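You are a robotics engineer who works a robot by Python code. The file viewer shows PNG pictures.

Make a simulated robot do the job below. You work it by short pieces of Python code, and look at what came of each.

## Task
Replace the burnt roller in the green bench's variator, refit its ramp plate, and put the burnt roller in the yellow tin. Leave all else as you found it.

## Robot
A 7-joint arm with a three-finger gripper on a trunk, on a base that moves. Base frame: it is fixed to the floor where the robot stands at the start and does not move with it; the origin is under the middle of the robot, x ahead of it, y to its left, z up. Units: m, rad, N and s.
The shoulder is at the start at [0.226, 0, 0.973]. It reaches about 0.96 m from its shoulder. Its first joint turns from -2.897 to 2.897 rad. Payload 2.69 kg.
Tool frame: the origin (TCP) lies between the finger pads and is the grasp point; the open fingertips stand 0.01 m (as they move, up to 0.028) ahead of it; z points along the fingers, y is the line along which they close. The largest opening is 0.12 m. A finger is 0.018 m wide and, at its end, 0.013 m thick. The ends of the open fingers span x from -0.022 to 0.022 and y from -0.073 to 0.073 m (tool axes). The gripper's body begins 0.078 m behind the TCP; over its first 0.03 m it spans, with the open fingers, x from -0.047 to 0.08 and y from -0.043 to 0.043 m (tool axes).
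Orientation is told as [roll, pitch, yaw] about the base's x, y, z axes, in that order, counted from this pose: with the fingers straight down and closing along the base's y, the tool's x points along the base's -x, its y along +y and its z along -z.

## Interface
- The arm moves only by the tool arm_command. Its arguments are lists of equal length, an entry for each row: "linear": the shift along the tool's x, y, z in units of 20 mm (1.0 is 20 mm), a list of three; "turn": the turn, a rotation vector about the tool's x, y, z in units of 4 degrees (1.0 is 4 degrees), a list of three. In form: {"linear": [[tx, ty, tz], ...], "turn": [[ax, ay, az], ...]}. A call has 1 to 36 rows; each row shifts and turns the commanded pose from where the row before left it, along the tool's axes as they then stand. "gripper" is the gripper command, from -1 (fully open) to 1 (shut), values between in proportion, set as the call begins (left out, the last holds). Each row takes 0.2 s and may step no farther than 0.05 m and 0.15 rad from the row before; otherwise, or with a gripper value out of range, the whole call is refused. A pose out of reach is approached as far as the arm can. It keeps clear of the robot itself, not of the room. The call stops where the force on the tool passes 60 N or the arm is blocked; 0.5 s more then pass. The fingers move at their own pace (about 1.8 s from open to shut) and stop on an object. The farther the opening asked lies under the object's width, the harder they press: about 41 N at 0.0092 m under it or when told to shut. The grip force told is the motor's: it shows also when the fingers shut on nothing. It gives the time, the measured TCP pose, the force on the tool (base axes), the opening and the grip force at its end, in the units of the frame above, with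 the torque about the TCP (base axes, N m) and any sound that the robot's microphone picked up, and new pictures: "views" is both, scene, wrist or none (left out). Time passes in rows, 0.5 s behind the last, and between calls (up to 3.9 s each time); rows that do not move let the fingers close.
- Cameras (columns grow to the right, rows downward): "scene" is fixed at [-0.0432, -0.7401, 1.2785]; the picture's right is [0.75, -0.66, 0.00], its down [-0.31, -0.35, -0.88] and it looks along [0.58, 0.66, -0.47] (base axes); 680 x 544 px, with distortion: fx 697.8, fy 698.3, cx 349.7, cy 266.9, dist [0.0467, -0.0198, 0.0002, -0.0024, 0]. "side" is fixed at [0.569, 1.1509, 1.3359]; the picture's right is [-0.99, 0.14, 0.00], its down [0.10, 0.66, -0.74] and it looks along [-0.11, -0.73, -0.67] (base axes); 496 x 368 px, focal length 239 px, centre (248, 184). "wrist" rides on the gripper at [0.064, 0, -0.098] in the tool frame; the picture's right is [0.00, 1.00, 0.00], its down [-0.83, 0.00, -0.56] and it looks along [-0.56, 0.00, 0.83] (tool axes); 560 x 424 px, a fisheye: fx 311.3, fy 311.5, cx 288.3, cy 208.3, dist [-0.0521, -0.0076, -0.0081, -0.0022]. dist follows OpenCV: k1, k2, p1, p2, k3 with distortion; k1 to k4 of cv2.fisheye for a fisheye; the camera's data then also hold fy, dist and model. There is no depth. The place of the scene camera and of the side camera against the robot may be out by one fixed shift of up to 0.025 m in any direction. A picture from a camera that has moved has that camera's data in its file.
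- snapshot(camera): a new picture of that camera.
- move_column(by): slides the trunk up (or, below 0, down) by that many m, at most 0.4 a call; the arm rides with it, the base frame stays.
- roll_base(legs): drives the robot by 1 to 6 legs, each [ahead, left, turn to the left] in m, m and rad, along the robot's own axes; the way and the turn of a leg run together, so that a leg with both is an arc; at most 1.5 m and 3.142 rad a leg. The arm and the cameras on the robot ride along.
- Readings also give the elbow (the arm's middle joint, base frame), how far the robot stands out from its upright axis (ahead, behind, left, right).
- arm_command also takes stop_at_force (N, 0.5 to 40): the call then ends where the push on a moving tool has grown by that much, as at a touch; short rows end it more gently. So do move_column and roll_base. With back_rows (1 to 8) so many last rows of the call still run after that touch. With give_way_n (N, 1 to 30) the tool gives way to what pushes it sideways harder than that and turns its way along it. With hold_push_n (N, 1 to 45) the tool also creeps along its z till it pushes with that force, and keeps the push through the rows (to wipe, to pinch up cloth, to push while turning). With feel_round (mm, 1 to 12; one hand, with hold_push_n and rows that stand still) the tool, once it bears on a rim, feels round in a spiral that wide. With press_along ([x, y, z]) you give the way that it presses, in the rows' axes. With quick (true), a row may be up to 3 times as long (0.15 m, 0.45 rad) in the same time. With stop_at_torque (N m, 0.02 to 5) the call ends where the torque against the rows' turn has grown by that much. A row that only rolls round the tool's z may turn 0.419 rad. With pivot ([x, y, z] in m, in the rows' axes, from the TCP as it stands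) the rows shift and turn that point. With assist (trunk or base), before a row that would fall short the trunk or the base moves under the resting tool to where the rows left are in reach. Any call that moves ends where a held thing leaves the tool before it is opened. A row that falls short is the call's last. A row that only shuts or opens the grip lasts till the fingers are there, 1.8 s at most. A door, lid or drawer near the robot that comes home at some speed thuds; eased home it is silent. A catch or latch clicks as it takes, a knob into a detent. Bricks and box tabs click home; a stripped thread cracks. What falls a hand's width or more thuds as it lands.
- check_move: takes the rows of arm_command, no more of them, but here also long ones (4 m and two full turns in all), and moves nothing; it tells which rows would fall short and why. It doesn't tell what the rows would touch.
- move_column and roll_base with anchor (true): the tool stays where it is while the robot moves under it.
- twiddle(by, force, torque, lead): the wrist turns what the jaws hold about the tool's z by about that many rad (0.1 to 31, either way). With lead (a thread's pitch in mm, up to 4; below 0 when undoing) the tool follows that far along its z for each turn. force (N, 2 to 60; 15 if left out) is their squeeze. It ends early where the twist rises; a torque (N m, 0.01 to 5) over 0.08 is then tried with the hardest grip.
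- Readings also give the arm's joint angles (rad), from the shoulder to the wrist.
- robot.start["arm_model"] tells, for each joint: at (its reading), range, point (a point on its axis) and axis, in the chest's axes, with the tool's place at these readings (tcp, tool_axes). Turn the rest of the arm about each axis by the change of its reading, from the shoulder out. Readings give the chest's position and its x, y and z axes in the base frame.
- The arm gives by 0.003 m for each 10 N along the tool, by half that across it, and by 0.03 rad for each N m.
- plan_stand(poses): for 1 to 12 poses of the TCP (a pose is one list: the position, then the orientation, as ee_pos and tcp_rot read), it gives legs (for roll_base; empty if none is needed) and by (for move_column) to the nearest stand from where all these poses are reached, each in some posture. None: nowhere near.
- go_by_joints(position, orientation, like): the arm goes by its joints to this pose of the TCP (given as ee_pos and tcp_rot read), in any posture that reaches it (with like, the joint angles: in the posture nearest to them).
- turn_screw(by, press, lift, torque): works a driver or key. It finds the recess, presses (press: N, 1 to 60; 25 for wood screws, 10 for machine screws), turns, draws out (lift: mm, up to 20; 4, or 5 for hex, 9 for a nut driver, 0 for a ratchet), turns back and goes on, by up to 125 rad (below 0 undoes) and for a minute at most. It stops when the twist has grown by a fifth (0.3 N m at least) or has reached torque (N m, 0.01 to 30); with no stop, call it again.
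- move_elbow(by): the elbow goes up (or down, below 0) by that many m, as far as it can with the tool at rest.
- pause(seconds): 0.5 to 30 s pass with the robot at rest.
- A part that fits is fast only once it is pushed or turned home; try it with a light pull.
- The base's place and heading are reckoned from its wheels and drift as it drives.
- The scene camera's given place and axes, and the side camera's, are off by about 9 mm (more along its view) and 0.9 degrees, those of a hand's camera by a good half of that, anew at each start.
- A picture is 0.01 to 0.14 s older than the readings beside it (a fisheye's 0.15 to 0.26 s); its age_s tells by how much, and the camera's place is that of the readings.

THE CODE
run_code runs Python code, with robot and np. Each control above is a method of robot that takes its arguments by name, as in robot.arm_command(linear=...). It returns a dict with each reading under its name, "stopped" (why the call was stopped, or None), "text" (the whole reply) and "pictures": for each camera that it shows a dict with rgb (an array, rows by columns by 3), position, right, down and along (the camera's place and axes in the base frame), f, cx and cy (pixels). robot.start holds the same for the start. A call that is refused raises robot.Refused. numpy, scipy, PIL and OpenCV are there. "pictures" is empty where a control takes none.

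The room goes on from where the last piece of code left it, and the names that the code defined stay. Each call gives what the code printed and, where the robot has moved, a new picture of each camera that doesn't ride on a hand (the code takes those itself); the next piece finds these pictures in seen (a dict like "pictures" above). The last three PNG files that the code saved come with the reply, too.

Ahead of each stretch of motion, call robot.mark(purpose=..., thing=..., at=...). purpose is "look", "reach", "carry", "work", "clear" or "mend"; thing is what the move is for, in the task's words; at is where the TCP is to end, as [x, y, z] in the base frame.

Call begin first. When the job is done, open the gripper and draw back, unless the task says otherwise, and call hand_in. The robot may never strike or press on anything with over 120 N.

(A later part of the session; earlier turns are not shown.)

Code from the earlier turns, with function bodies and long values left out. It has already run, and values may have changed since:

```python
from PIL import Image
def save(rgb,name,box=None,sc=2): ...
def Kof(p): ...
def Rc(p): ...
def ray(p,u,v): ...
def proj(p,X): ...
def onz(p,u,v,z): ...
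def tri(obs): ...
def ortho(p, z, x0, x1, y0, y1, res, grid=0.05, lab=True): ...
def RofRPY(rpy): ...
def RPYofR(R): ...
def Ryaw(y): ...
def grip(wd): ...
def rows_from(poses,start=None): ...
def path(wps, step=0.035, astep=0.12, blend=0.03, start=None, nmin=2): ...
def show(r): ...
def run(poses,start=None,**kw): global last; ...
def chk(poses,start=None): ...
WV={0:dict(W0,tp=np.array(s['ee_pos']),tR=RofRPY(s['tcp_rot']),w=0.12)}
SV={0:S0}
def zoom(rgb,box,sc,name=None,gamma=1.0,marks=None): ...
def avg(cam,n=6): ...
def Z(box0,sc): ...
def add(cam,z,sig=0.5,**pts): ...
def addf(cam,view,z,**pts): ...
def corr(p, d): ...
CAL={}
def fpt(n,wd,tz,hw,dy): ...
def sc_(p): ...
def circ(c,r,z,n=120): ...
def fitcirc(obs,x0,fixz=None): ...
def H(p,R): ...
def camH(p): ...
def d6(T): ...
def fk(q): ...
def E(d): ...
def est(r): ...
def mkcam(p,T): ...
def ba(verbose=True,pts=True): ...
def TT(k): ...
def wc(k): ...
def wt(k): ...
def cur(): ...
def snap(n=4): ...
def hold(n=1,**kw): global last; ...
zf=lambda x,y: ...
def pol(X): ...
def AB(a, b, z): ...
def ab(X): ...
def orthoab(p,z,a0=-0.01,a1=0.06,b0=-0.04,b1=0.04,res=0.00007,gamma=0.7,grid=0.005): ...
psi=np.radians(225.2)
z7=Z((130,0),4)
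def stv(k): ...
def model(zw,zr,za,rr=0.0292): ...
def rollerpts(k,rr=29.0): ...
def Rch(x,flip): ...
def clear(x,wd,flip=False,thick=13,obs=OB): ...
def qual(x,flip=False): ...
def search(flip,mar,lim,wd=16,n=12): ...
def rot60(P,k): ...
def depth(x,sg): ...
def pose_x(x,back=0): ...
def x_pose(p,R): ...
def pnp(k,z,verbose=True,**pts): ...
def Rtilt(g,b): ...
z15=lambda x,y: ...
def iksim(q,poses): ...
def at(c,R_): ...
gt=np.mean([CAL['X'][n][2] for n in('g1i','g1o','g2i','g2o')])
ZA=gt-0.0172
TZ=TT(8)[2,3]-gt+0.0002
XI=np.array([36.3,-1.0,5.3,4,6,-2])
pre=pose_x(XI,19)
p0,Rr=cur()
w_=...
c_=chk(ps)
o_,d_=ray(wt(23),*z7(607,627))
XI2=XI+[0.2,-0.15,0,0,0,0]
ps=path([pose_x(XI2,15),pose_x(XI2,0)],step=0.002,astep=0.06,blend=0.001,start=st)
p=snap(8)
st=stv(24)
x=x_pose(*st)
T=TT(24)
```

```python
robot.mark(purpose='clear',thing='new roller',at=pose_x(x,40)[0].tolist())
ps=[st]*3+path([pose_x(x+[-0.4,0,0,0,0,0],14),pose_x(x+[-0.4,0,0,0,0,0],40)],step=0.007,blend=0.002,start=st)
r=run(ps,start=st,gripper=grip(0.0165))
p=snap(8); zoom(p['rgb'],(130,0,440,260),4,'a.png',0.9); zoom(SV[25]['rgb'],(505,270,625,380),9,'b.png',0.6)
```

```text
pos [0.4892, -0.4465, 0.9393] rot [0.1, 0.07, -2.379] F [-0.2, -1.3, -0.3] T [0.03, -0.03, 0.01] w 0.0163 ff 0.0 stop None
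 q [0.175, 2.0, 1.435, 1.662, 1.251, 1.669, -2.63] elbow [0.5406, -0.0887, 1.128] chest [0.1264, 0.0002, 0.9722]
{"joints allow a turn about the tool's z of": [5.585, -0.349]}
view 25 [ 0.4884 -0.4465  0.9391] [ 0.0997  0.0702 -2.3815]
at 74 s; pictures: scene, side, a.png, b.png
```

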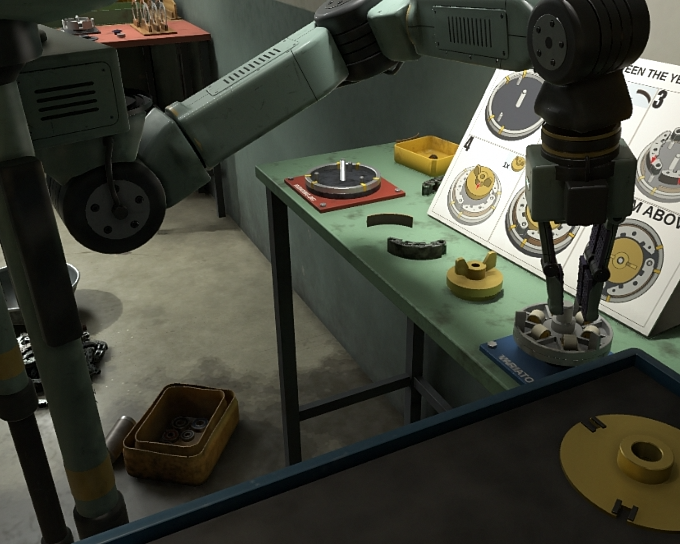

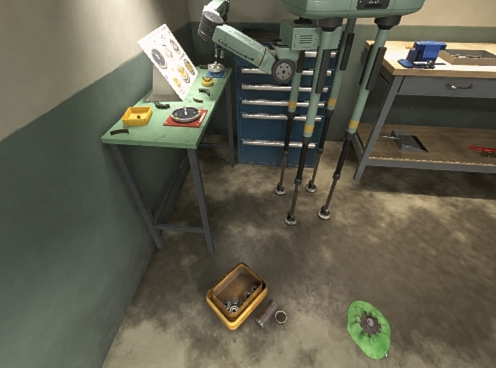

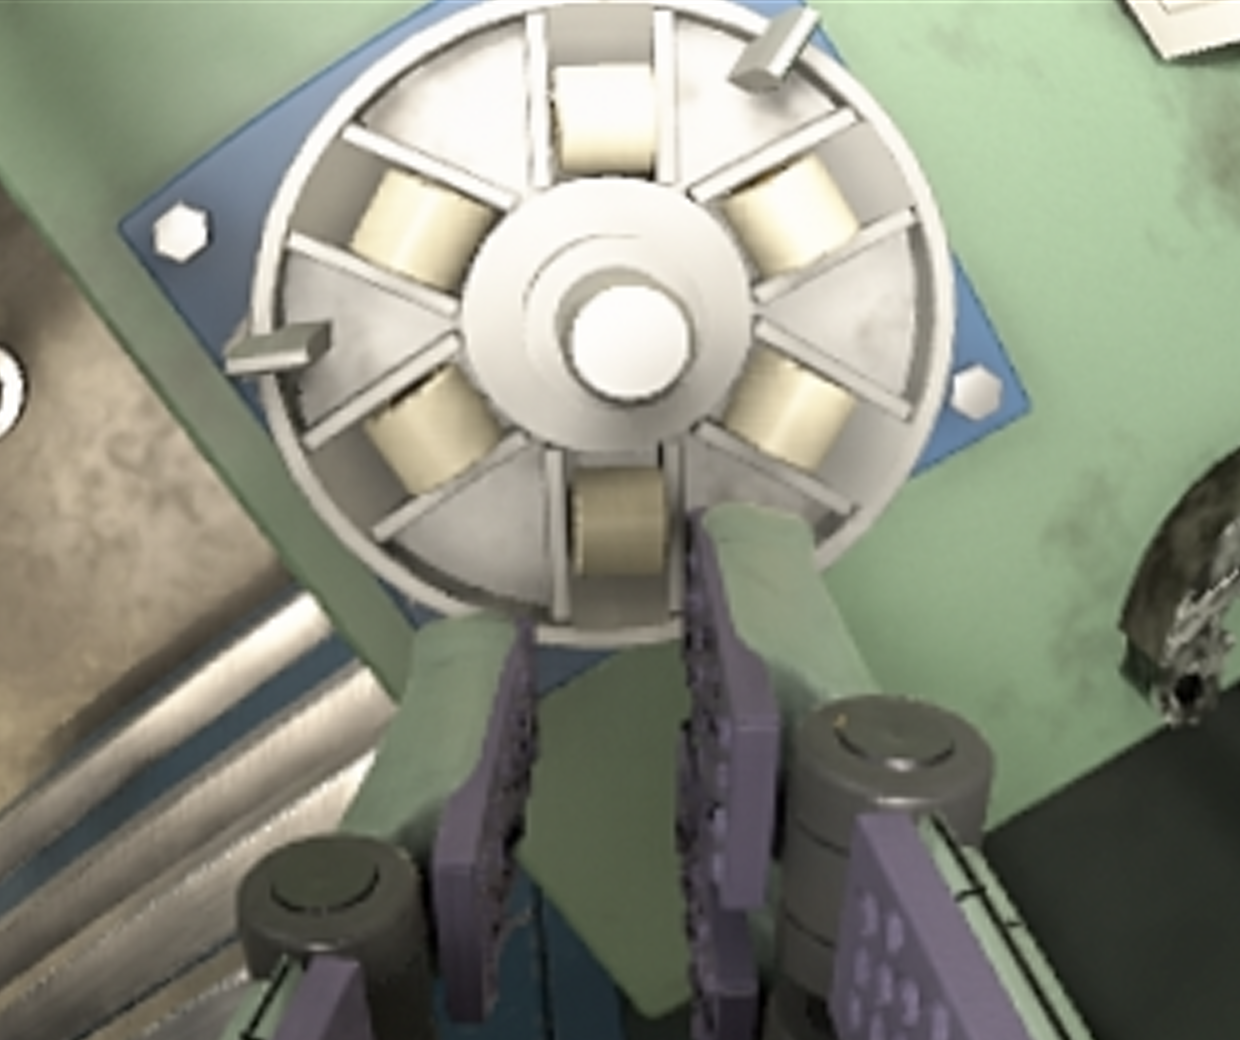

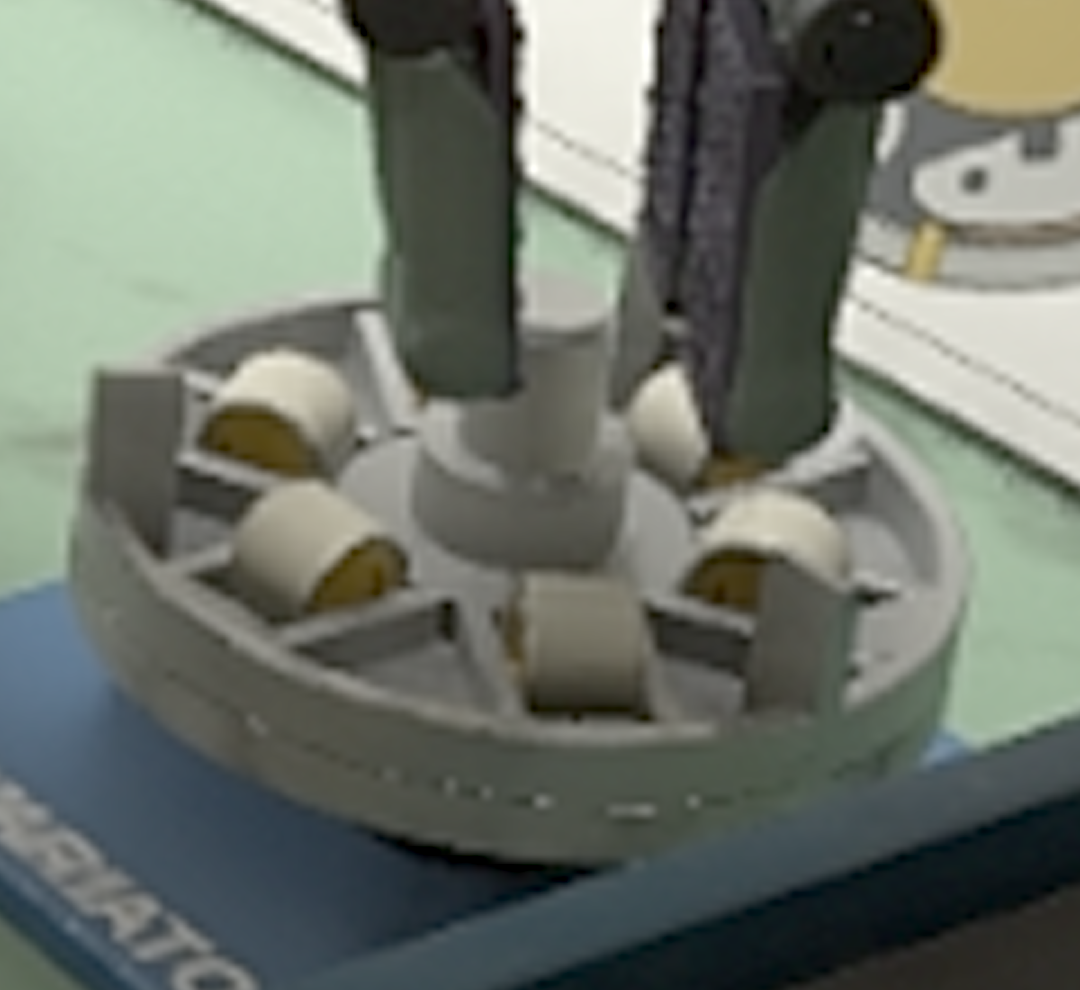

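```python
pnp(25,z7,bFL=(180,232),cFL=(117,228),bBR=(976,391),shaft=(630,342),g2o=(227,367),g2i=(303,356),wA=(562,616),wC=(379,536),wD=(307,442),wE=(854,511),wF=(910,414),wG=(913,213),shR=(1166,57))
P=model(ZA-0.001,ZA+0.0008,ZA,0.029)
zoom(SV[25]['rgb'],(505,285,620,375),10,'a.png',0.7,proj(sc_(SV[25]),P))
zoom(WV[25]['rgb'],(190,0,380,175),6,'b.png',0.9,proj(wc(25),P))
c25=wc(25)
for nm,q in[('new',[(573,470),(664,466),(665,572),(581,577)]),('165',[(366,424),(448,368),(500,432),(414,494)]),('285',[(725,418),(775,349),(855,387),(808,471)])]:
    K=np.mean([onz(c25,*z7(*a),ZA) for a in q],0); print(nm,pol(K),ab(K)*1000)
Image.fromarray(ortho(wc(5),0.958,0.225,0.35,-0.685,-0.56,0.00013,0.01)).save('c.png')
```

```text
pnp [-0.0002 -0.      0.0033  0.0012 -0.0013 -0.0003] rms px 0.39416552446078645
new [  0.0307 226.4325   0.8658] [ 30.737    0.6613 865.8249]
165 [  0.0296 165.4831   0.8658] [ 14.9239 -25.5564 865.8249]
285 [  0.0294 286.3253   0.8658] [ 14.1895  25.731  865.8249]
at 74 s; pictures: a.png, b.png, c.png
```

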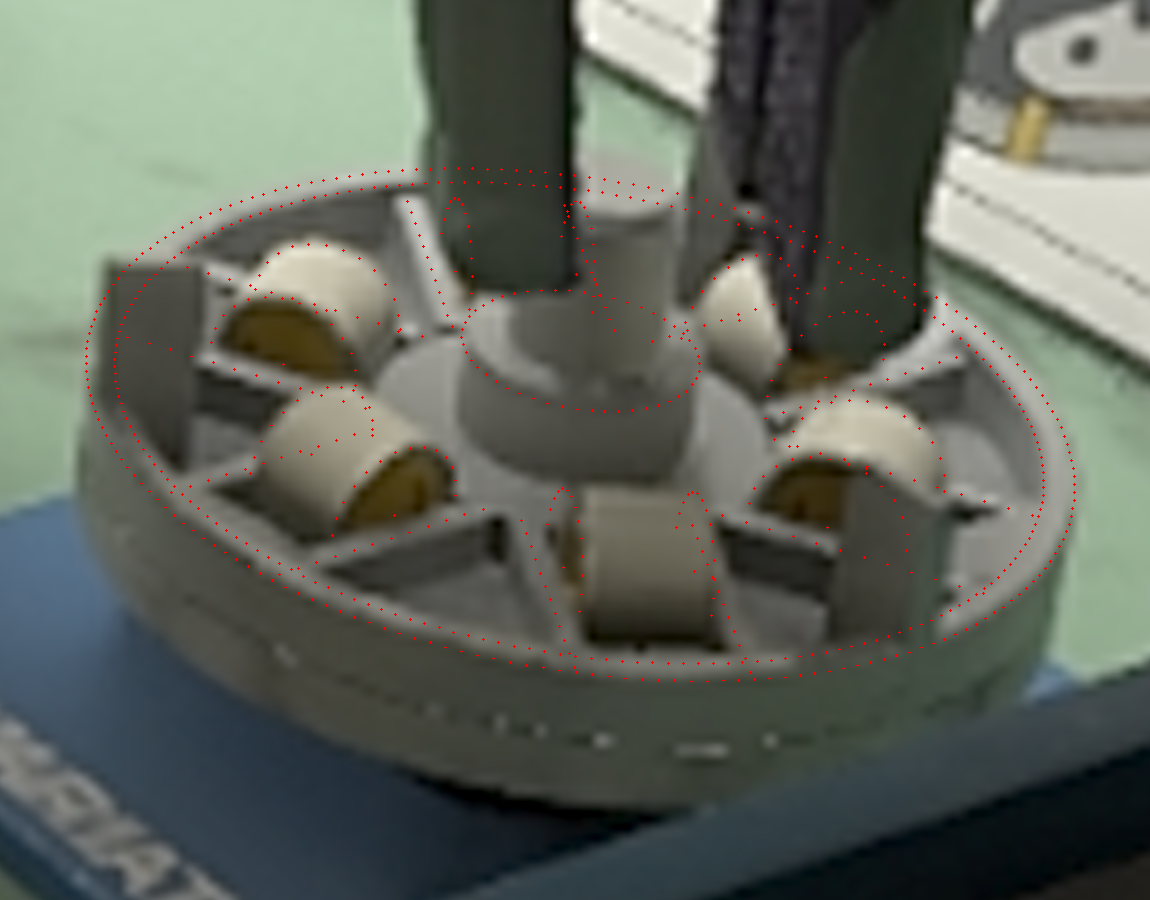

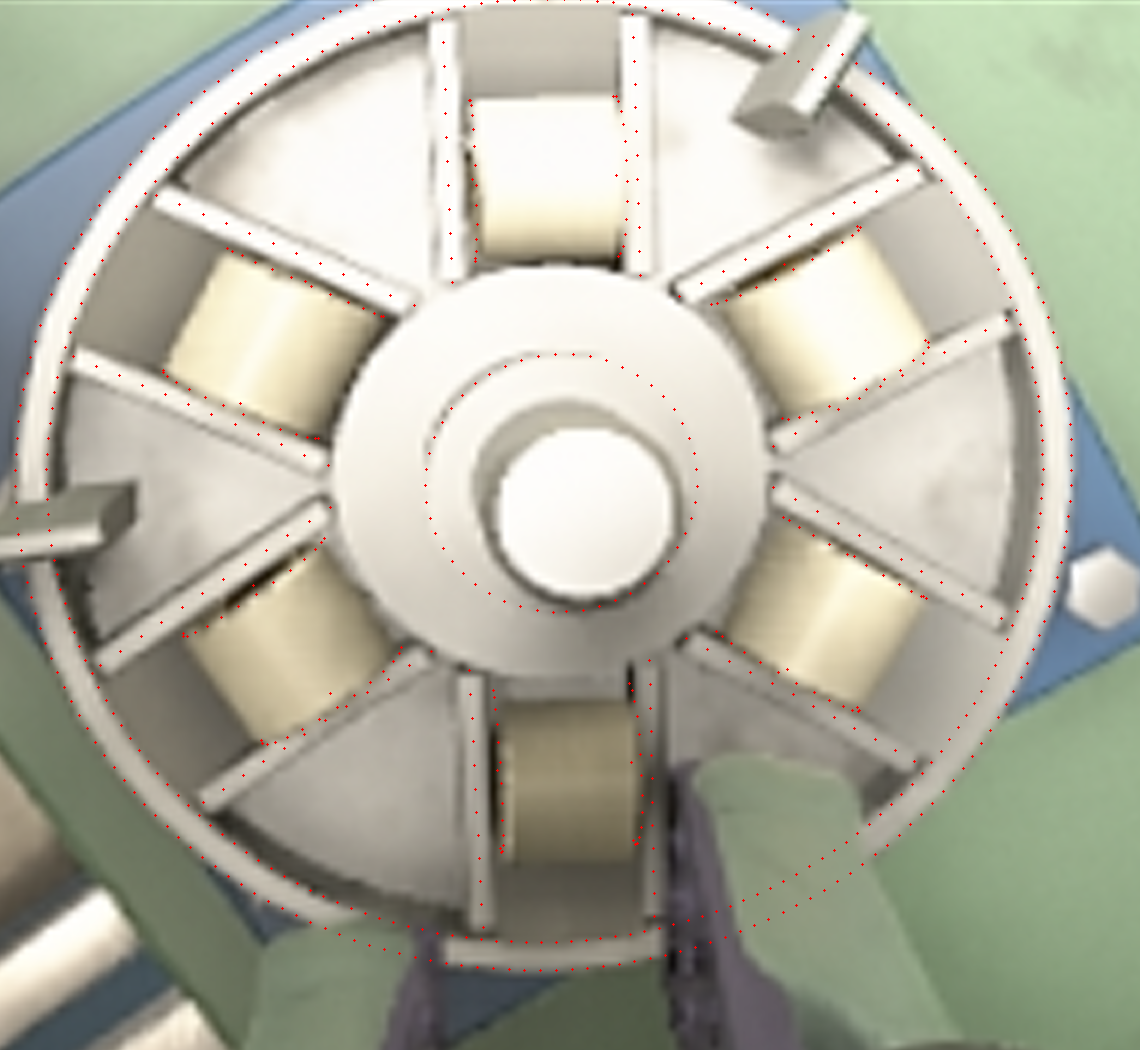

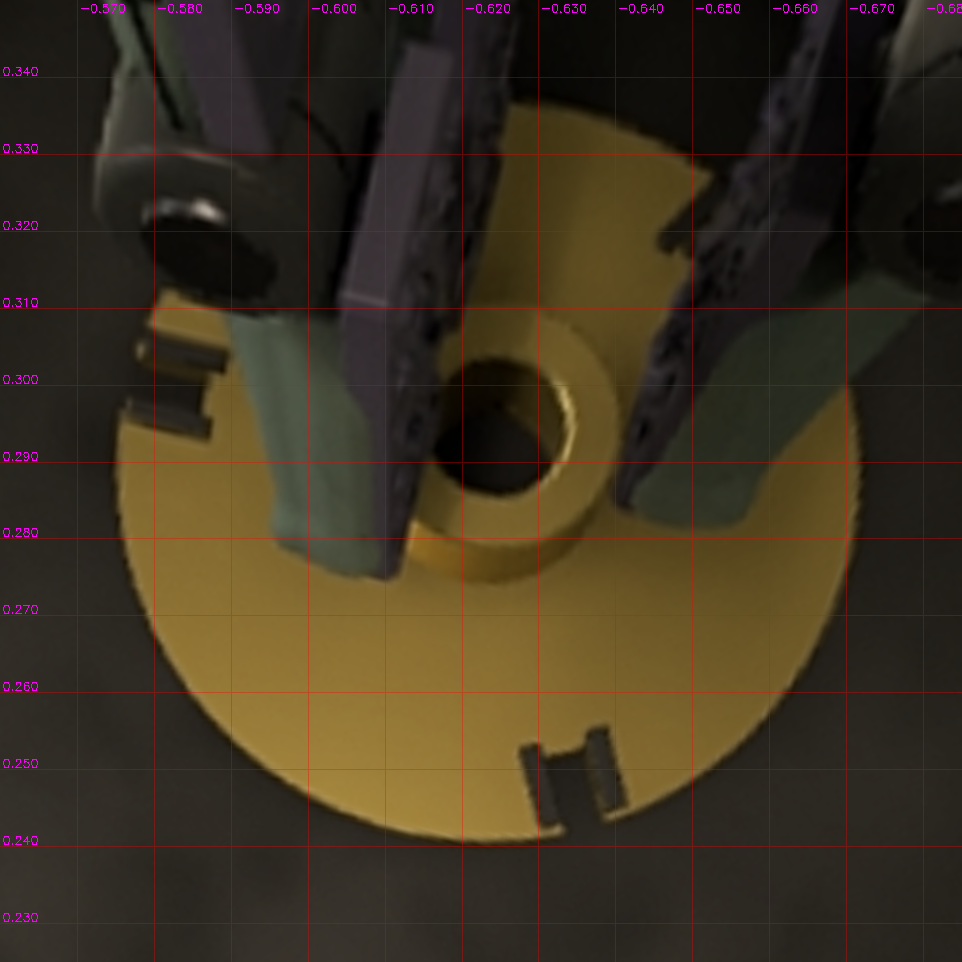

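```python
p=avg('wrist',10); q=avg('scene',10)
a=orthoab(wc(25),ZA,0.01,0.055,-0.015,0.015,0.00007,0.7); b=orthoab(dict(wc(25),rgb=p['rgb']),ZA,0.01,0.055,-0.015,0.015,0.00007,0.7)
Image.fromarray(np.hstack([a,b,orthoab(wc(7),ZA,0.01,0.055,-0.015,0.015,0.00007,0.5)])).save('a.png')
ims=[]
ps0=psi
for k in(1,-1,3):
    psi=ps0+k*np.pi/3; ims.append(orthoab(dict(wc(25),rgb=p['rgb']),ZA,0.01,0.055,-0.015,0.015,0.00007,1.3))
psi=ps0
Image.fromarray(np.hstack(ims)).save('b.png')
Image.fromarray(np.hstack([zoom(im,(545,322,595,360),11,None,0.6) for im in(q['rgb'],SV[6]['rgb'])])).save('c.png')
```

```text
at 74 s; pictures: a.png, b.png, c.png
```

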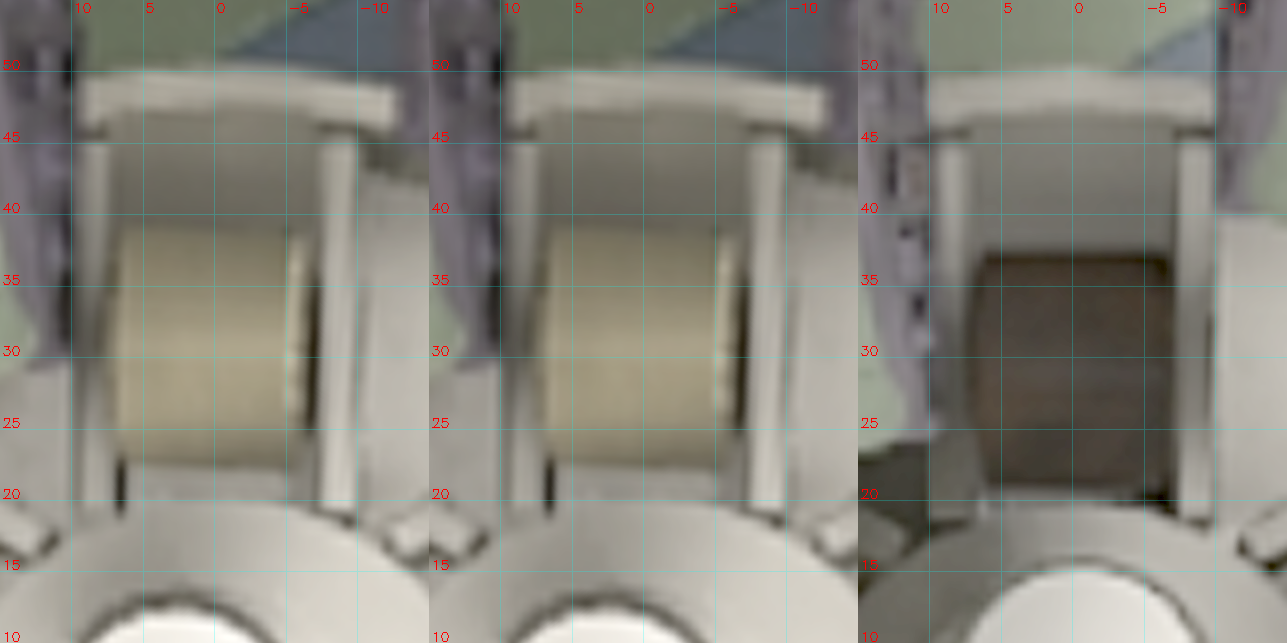

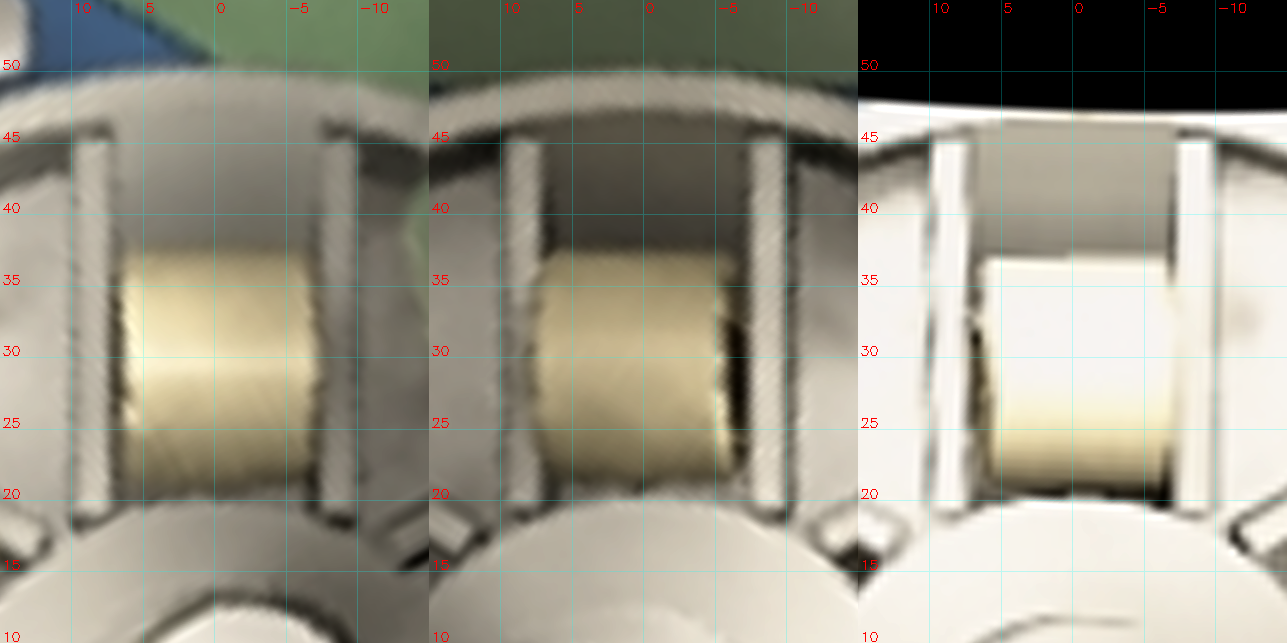

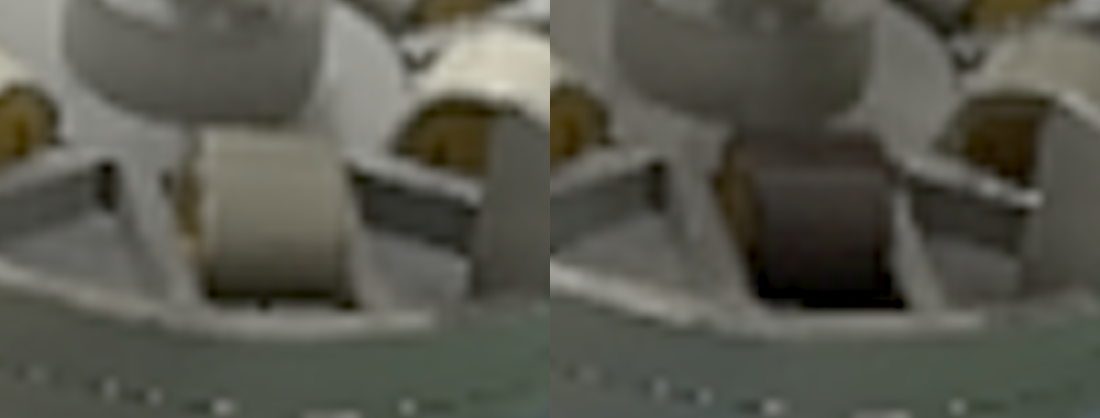

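```python
st=stv(25); print(x_pose(*st),x_pose(*cur()))
xa=np.array([63.2,-14.4,3.3,0,0,0]); xb=xa+[-6.0,0,0,0,0,0]
ps=path([pose_x(xa+[0,0,24,0,0,0]),pose_x(xa+[0,0,4,0,0,0])],step=0.011,blend=0.005,start=st)
for q in ps: print(np.round(x_pose(*q),1),clear(x_pose(*q),16.3))
robot.mark(purpose='work',thing='new roller',at=pose_x(xb+[1.5,0,0,0,0,0])[0].tolist())
r=run(ps,start=st)
p=snap(8); zoom(p['rgb'],(130,0,440,260),4,'a.png',0.9); zoom(SV[26]['rgb'],(480,270,625,390),8,'b.png',0.6)
print(x_pose(*cur()))
```

```text
[38.0188 -4.9998 43.0179  3.9644  5.6317 -2.0293] [38.0434 -5.2457 46.3038  4.0409  5.7006 -2.0503]
[41.9 -6.5 40.6  3.3  4.8 -1.7] {'rim': 37.883, 'nb': 33.692, 'burnt': 33.501, 'guide': 26.024, 'hub': 19.035, 'wall': 40.595}
[50.2 -9.5 35.4  2.   2.9 -1. ] {'rim': 33.827, 'nb': 31.946, 'burnt': 28.531, 'guide': 21.189, 'hub': 22.074, 'wall': 36.983}
[ 59.3 -12.9  29.7   0.6   0.9  -0.3] {'rim': 29.128, 'nb': 31.208, 'burnt': 23.189, 'guide': 17.079, 'hub': 29.41, 'wall': 31.106}
[ 63.2 -14.4  21.3   0.    0.   -0. ] {'rim': 20.5, 'nb': 29.102, 'burnt': 16.548, 'guide': 14.235, 'hub': 29.138, 'wall': 22.316}
[ 63.2 -14.4  11.8   0.    0.   -0. ] {'rim': 11.0, 'nb': 26.125, 'burnt': 8.974, 'guide': 13.57, 'hub': 23.448, 'wall': 12.828}
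[ 63.2 -14.4   7.3   0.    0.    0. ] {'rim': 6.5, 'nb': 25.805, 'burnt': 6.22, 'guide': 13.57, 'hub': 21.703, 'wall': 8.343}
pos [0.468, -0.4575, 0.9034] rot [0.01, 0.0, -2.351] F [-0.1, 0.0, 0.1] T [0.01, -0.01, 0.0] w 0.0163 ff 0.1 stop None
 q [0.215, 1.93, 1.473, 1.644, 1.211, 1.63, -2.679] elbow [0.548, -0.1058, 1.1022] chest [0.1264, 0.0002, 0.9722]
{"joints allow a turn about the tool's z of": [5.76, -0.349]}
view 26 [ 0.4672 -0.4583  0.9035] [ 0.009 -0.002 -2.351]
[ 63.2107 -14.5287  10.5177  -0.1132   0.516    0.0989]
at 75 s; pictures: scene, side, a.png, b.png
```

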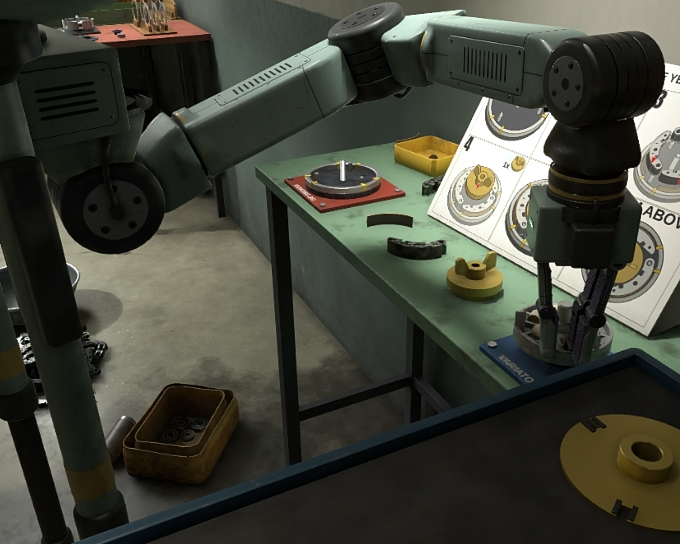

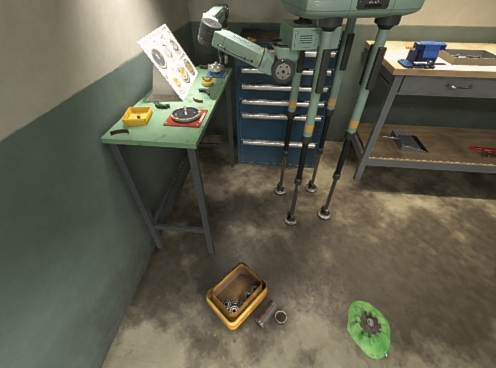

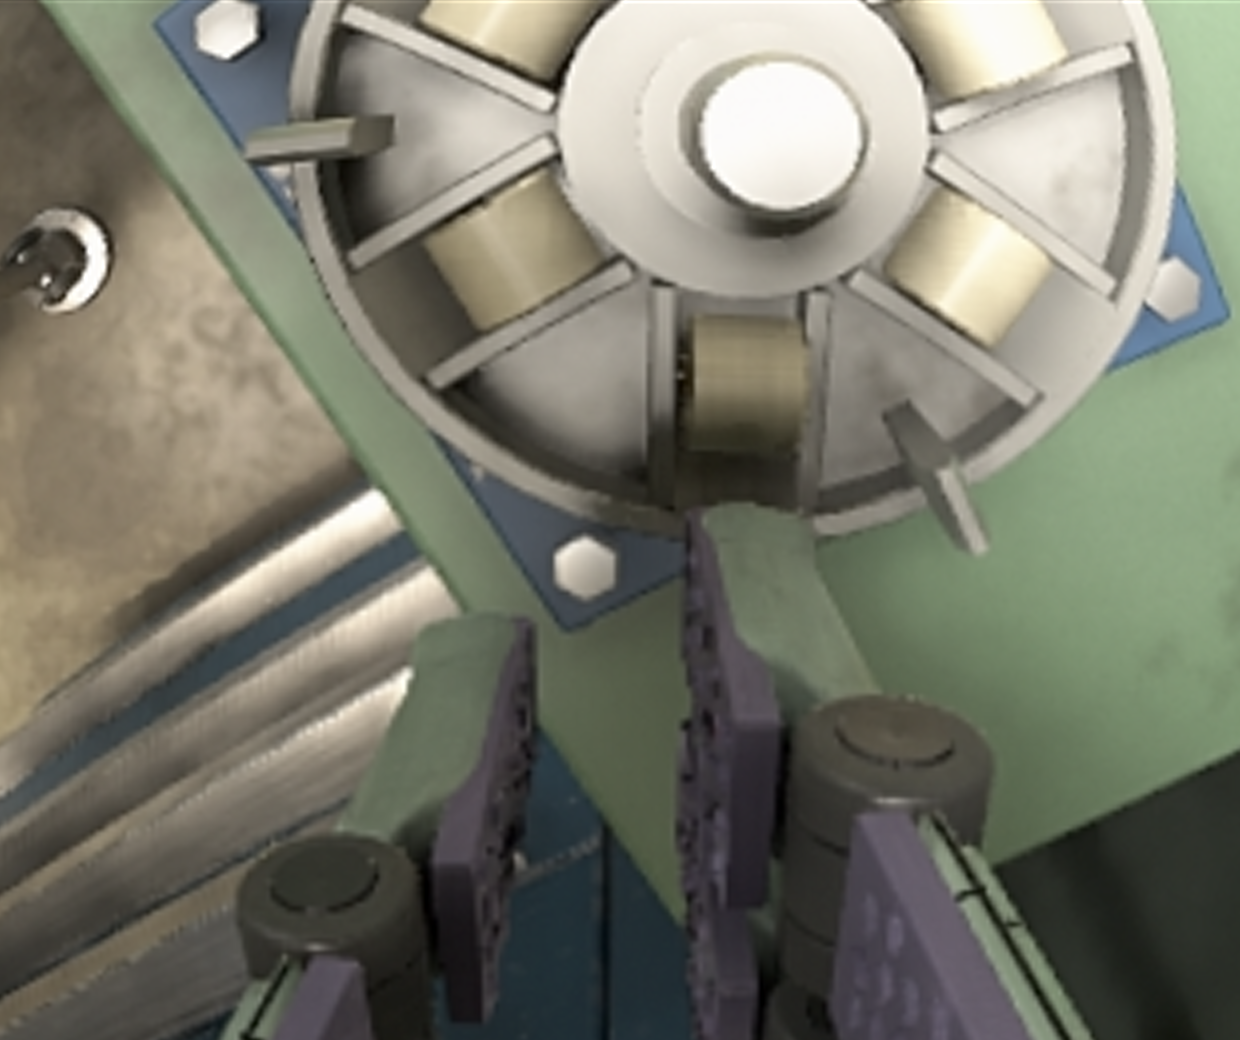

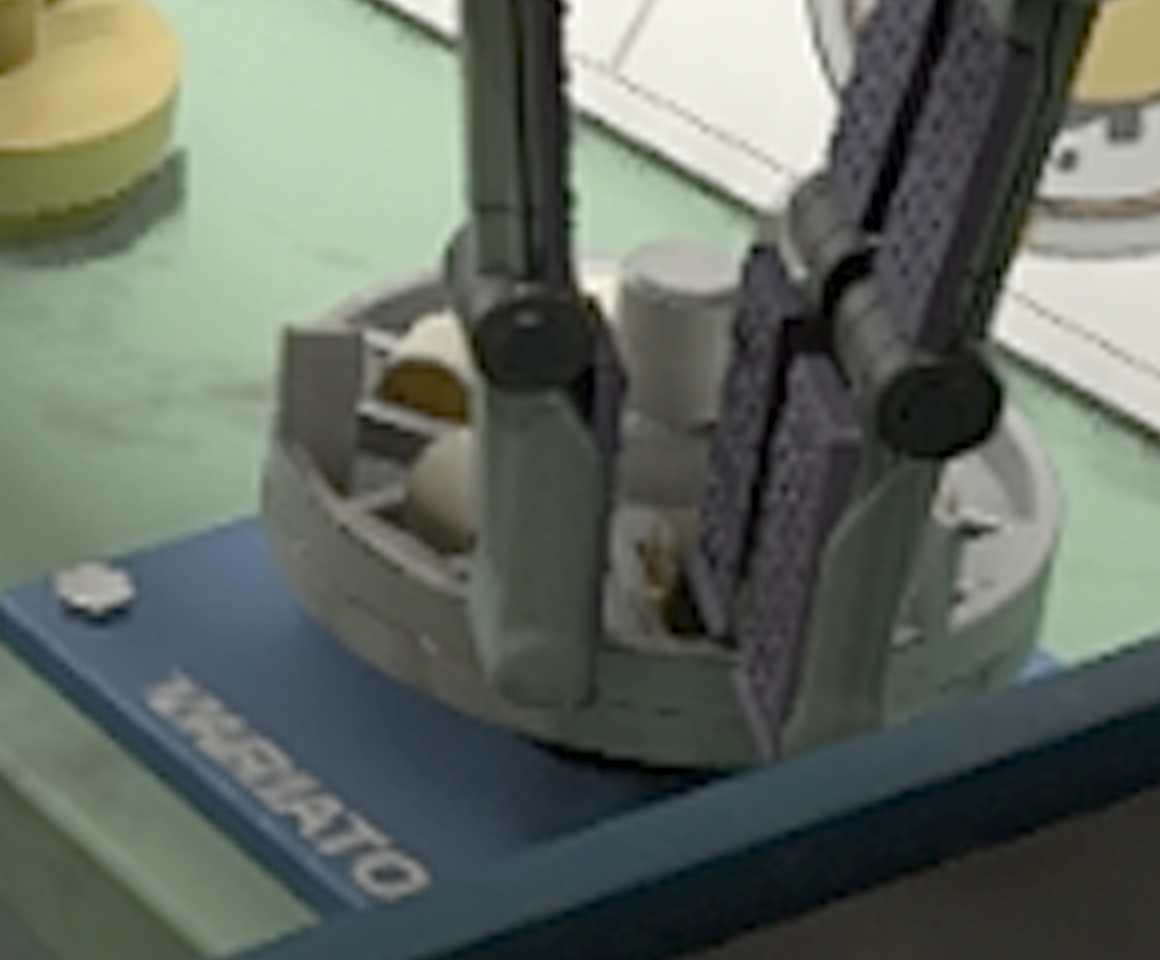

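```python
pnp(26,z7,bFL=(226,29),bFR=(585,567),cFL=(155,25),bBR=(1172,289),shaft=(781,136),g2o=(248,152),g2i=(349,144),wC=(430,383),wD=(353,259),wE=(1032,400),wF=(1113,287),wG=(1127,52),g1o=(979,550),g1i=(938,469))
st=stv(26); print(x_pose(*st))
K=np.mean([onz(wc(26),*z7(*a),ZA) for a in[(690,315),(802,316),(798,452),(686,448)]],0); print(ab(K)*1000)
ps=path([pose_x(xa+[-1,0,-0.3,0,0,0])],step=0.002,start=st)
ps+=[pose_x(xa+[-da,0,-0.3,0,0,0]) for da in np.arange(1.7,6.3,0.6)]
r=run(ps,start=st,stop_at_force=2.5)
p=snap(8); zoom(p['rgb'],(130,0,440,260),4,'a.png',0.9); zoom(SV[27]['rgb'],(480,270,625,390),8,'b.png',0.6)
print(x_pose(*cur()))
```

```text
pnp [-0.0005  0.0001 -0.0015  0.0013 -0.0005 -0.0019] rms px 0.5042291986977511
[ 63.7519 -14.4286  12.0197  -0.1456   0.441    0.2062]
[ 30.3073   0.736  865.8249]
pos [0.4684, -0.4574, 0.8968] rot [0.002, -0.001, -2.35] F [1.0, 0.8, 2.7] T [0.0, -0.03, 0.0] w 0.0163 ff 0.1 stop stopped in row 7: the force on the tool changed by as much as was asked; the commanded pose now lies on the row's line, as far along as the tool got
 q [0.213, 1.922, 1.484, 1.648, 1.215, 1.623, -2.677] elbow [0.5492, -0.1049, 1.0984] chest [0.1263, 0.0003, 0.9723]
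{"joints allow a turn about the tool's z of": [5.585, -0.349], 'stopped in row 7': "the force on the tool changed by as much as was asked; the commanded pose now lies on the row's line, as far along as the tool got"}
view 27 [ 0.4683 -0.4576  0.8965] [ 0.0024 -0.0014 -2.3505]
[ 61.8922 -14.3972   3.4656  -0.0776   0.1375   0.128 ]
at 77 s; pictures: scene, side, a.png, b.png
```

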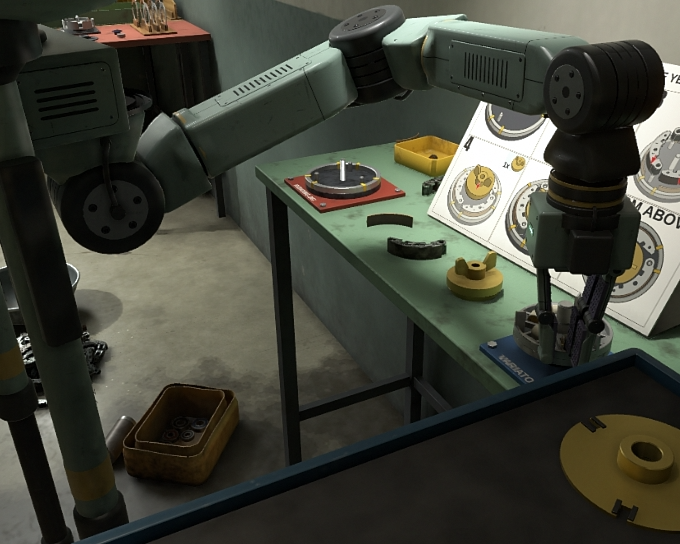

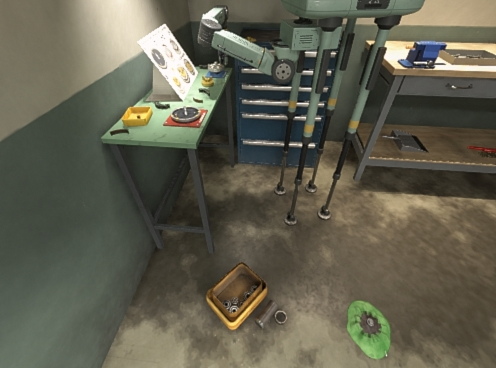

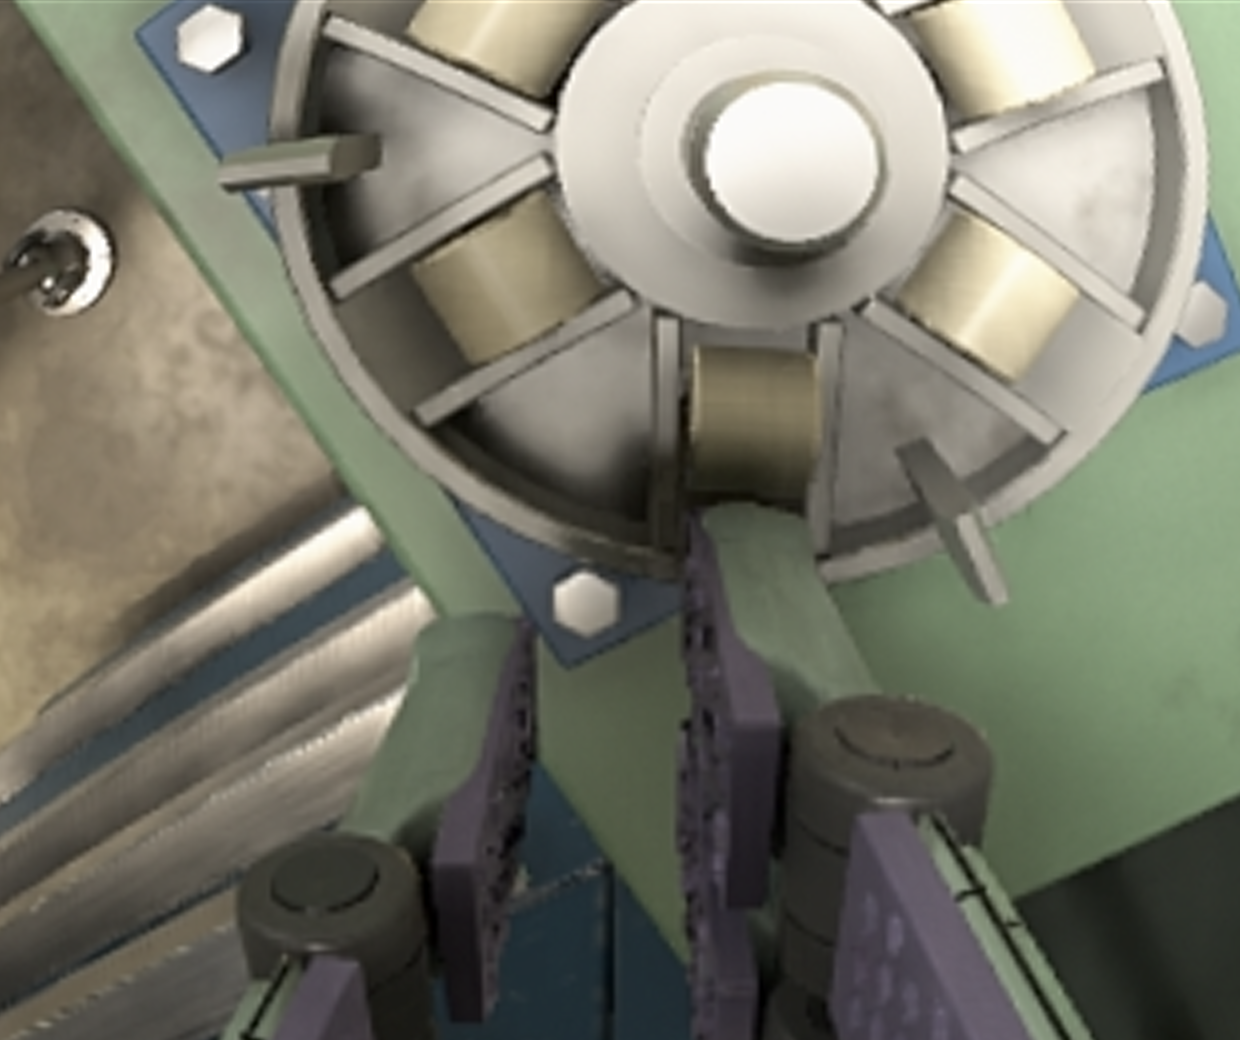

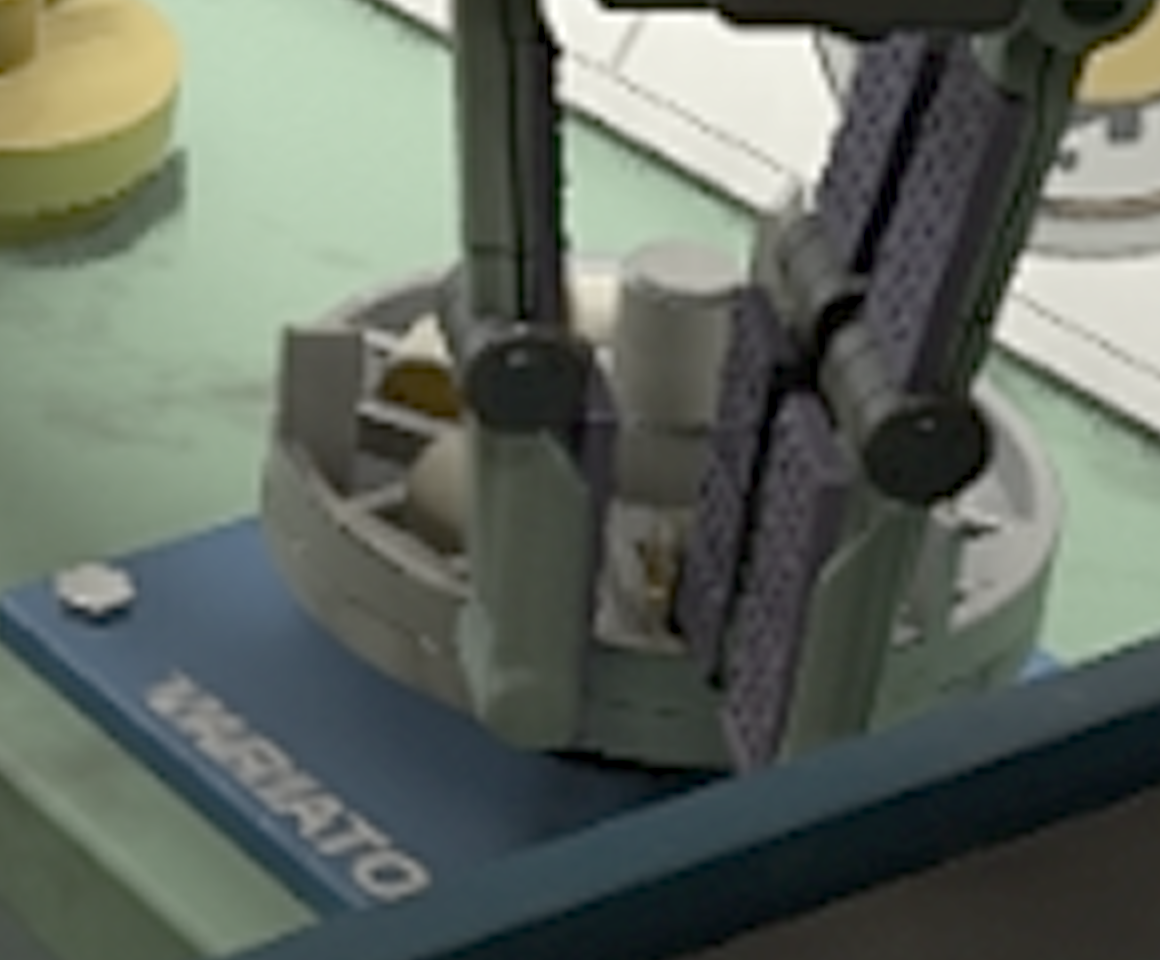

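```python
x0=x_pose(*cur()); st=cur()
ps=[pose_x(x0+[0,0,1.0,0,0,0]),pose_x(x0+[-0.3,0,2.2,0,0,0])]+[pose_x(x0+[-da,0,2.2,0,0,0]) for da in np.arange(0.9,5.0,0.6)]
r=run(ps,start=st,stop_at_force=3.5)
p=snap(8); zoom(p['rgb'],(130,0,440,260),4,'a.png',0.9); zoom(SV[28]['rgb'],(480,270,625,390),8,'b.png',0.6)
print(x_pose(*cur()))
```

```text
pos [0.4724, -0.454, 0.8967] rot [-0.004, -0.001, -2.361] F [-0.8, -0.6, 0.4] T [-0.02, 0.02, 0.0] w 0.0163 ff 0.1 stop None
 q [0.204, 1.92, 1.48, 1.646, 1.21, 1.63, -2.658] elbow [0.5519, -0.1057, 1.101] chest [0.1264, 0.0002, 0.9722]
{"joints allow a turn about the tool's z of": [5.585, -0.349]}
view 28 [ 0.4718 -0.4543  0.8972] [-0.0043 -0.002  -2.3606]
[ 57.117  -14.4436   4.1825  -0.1169  -0.2466  -0.4542]
at 79 s; pictures: scene, side, a.png, b.png
```

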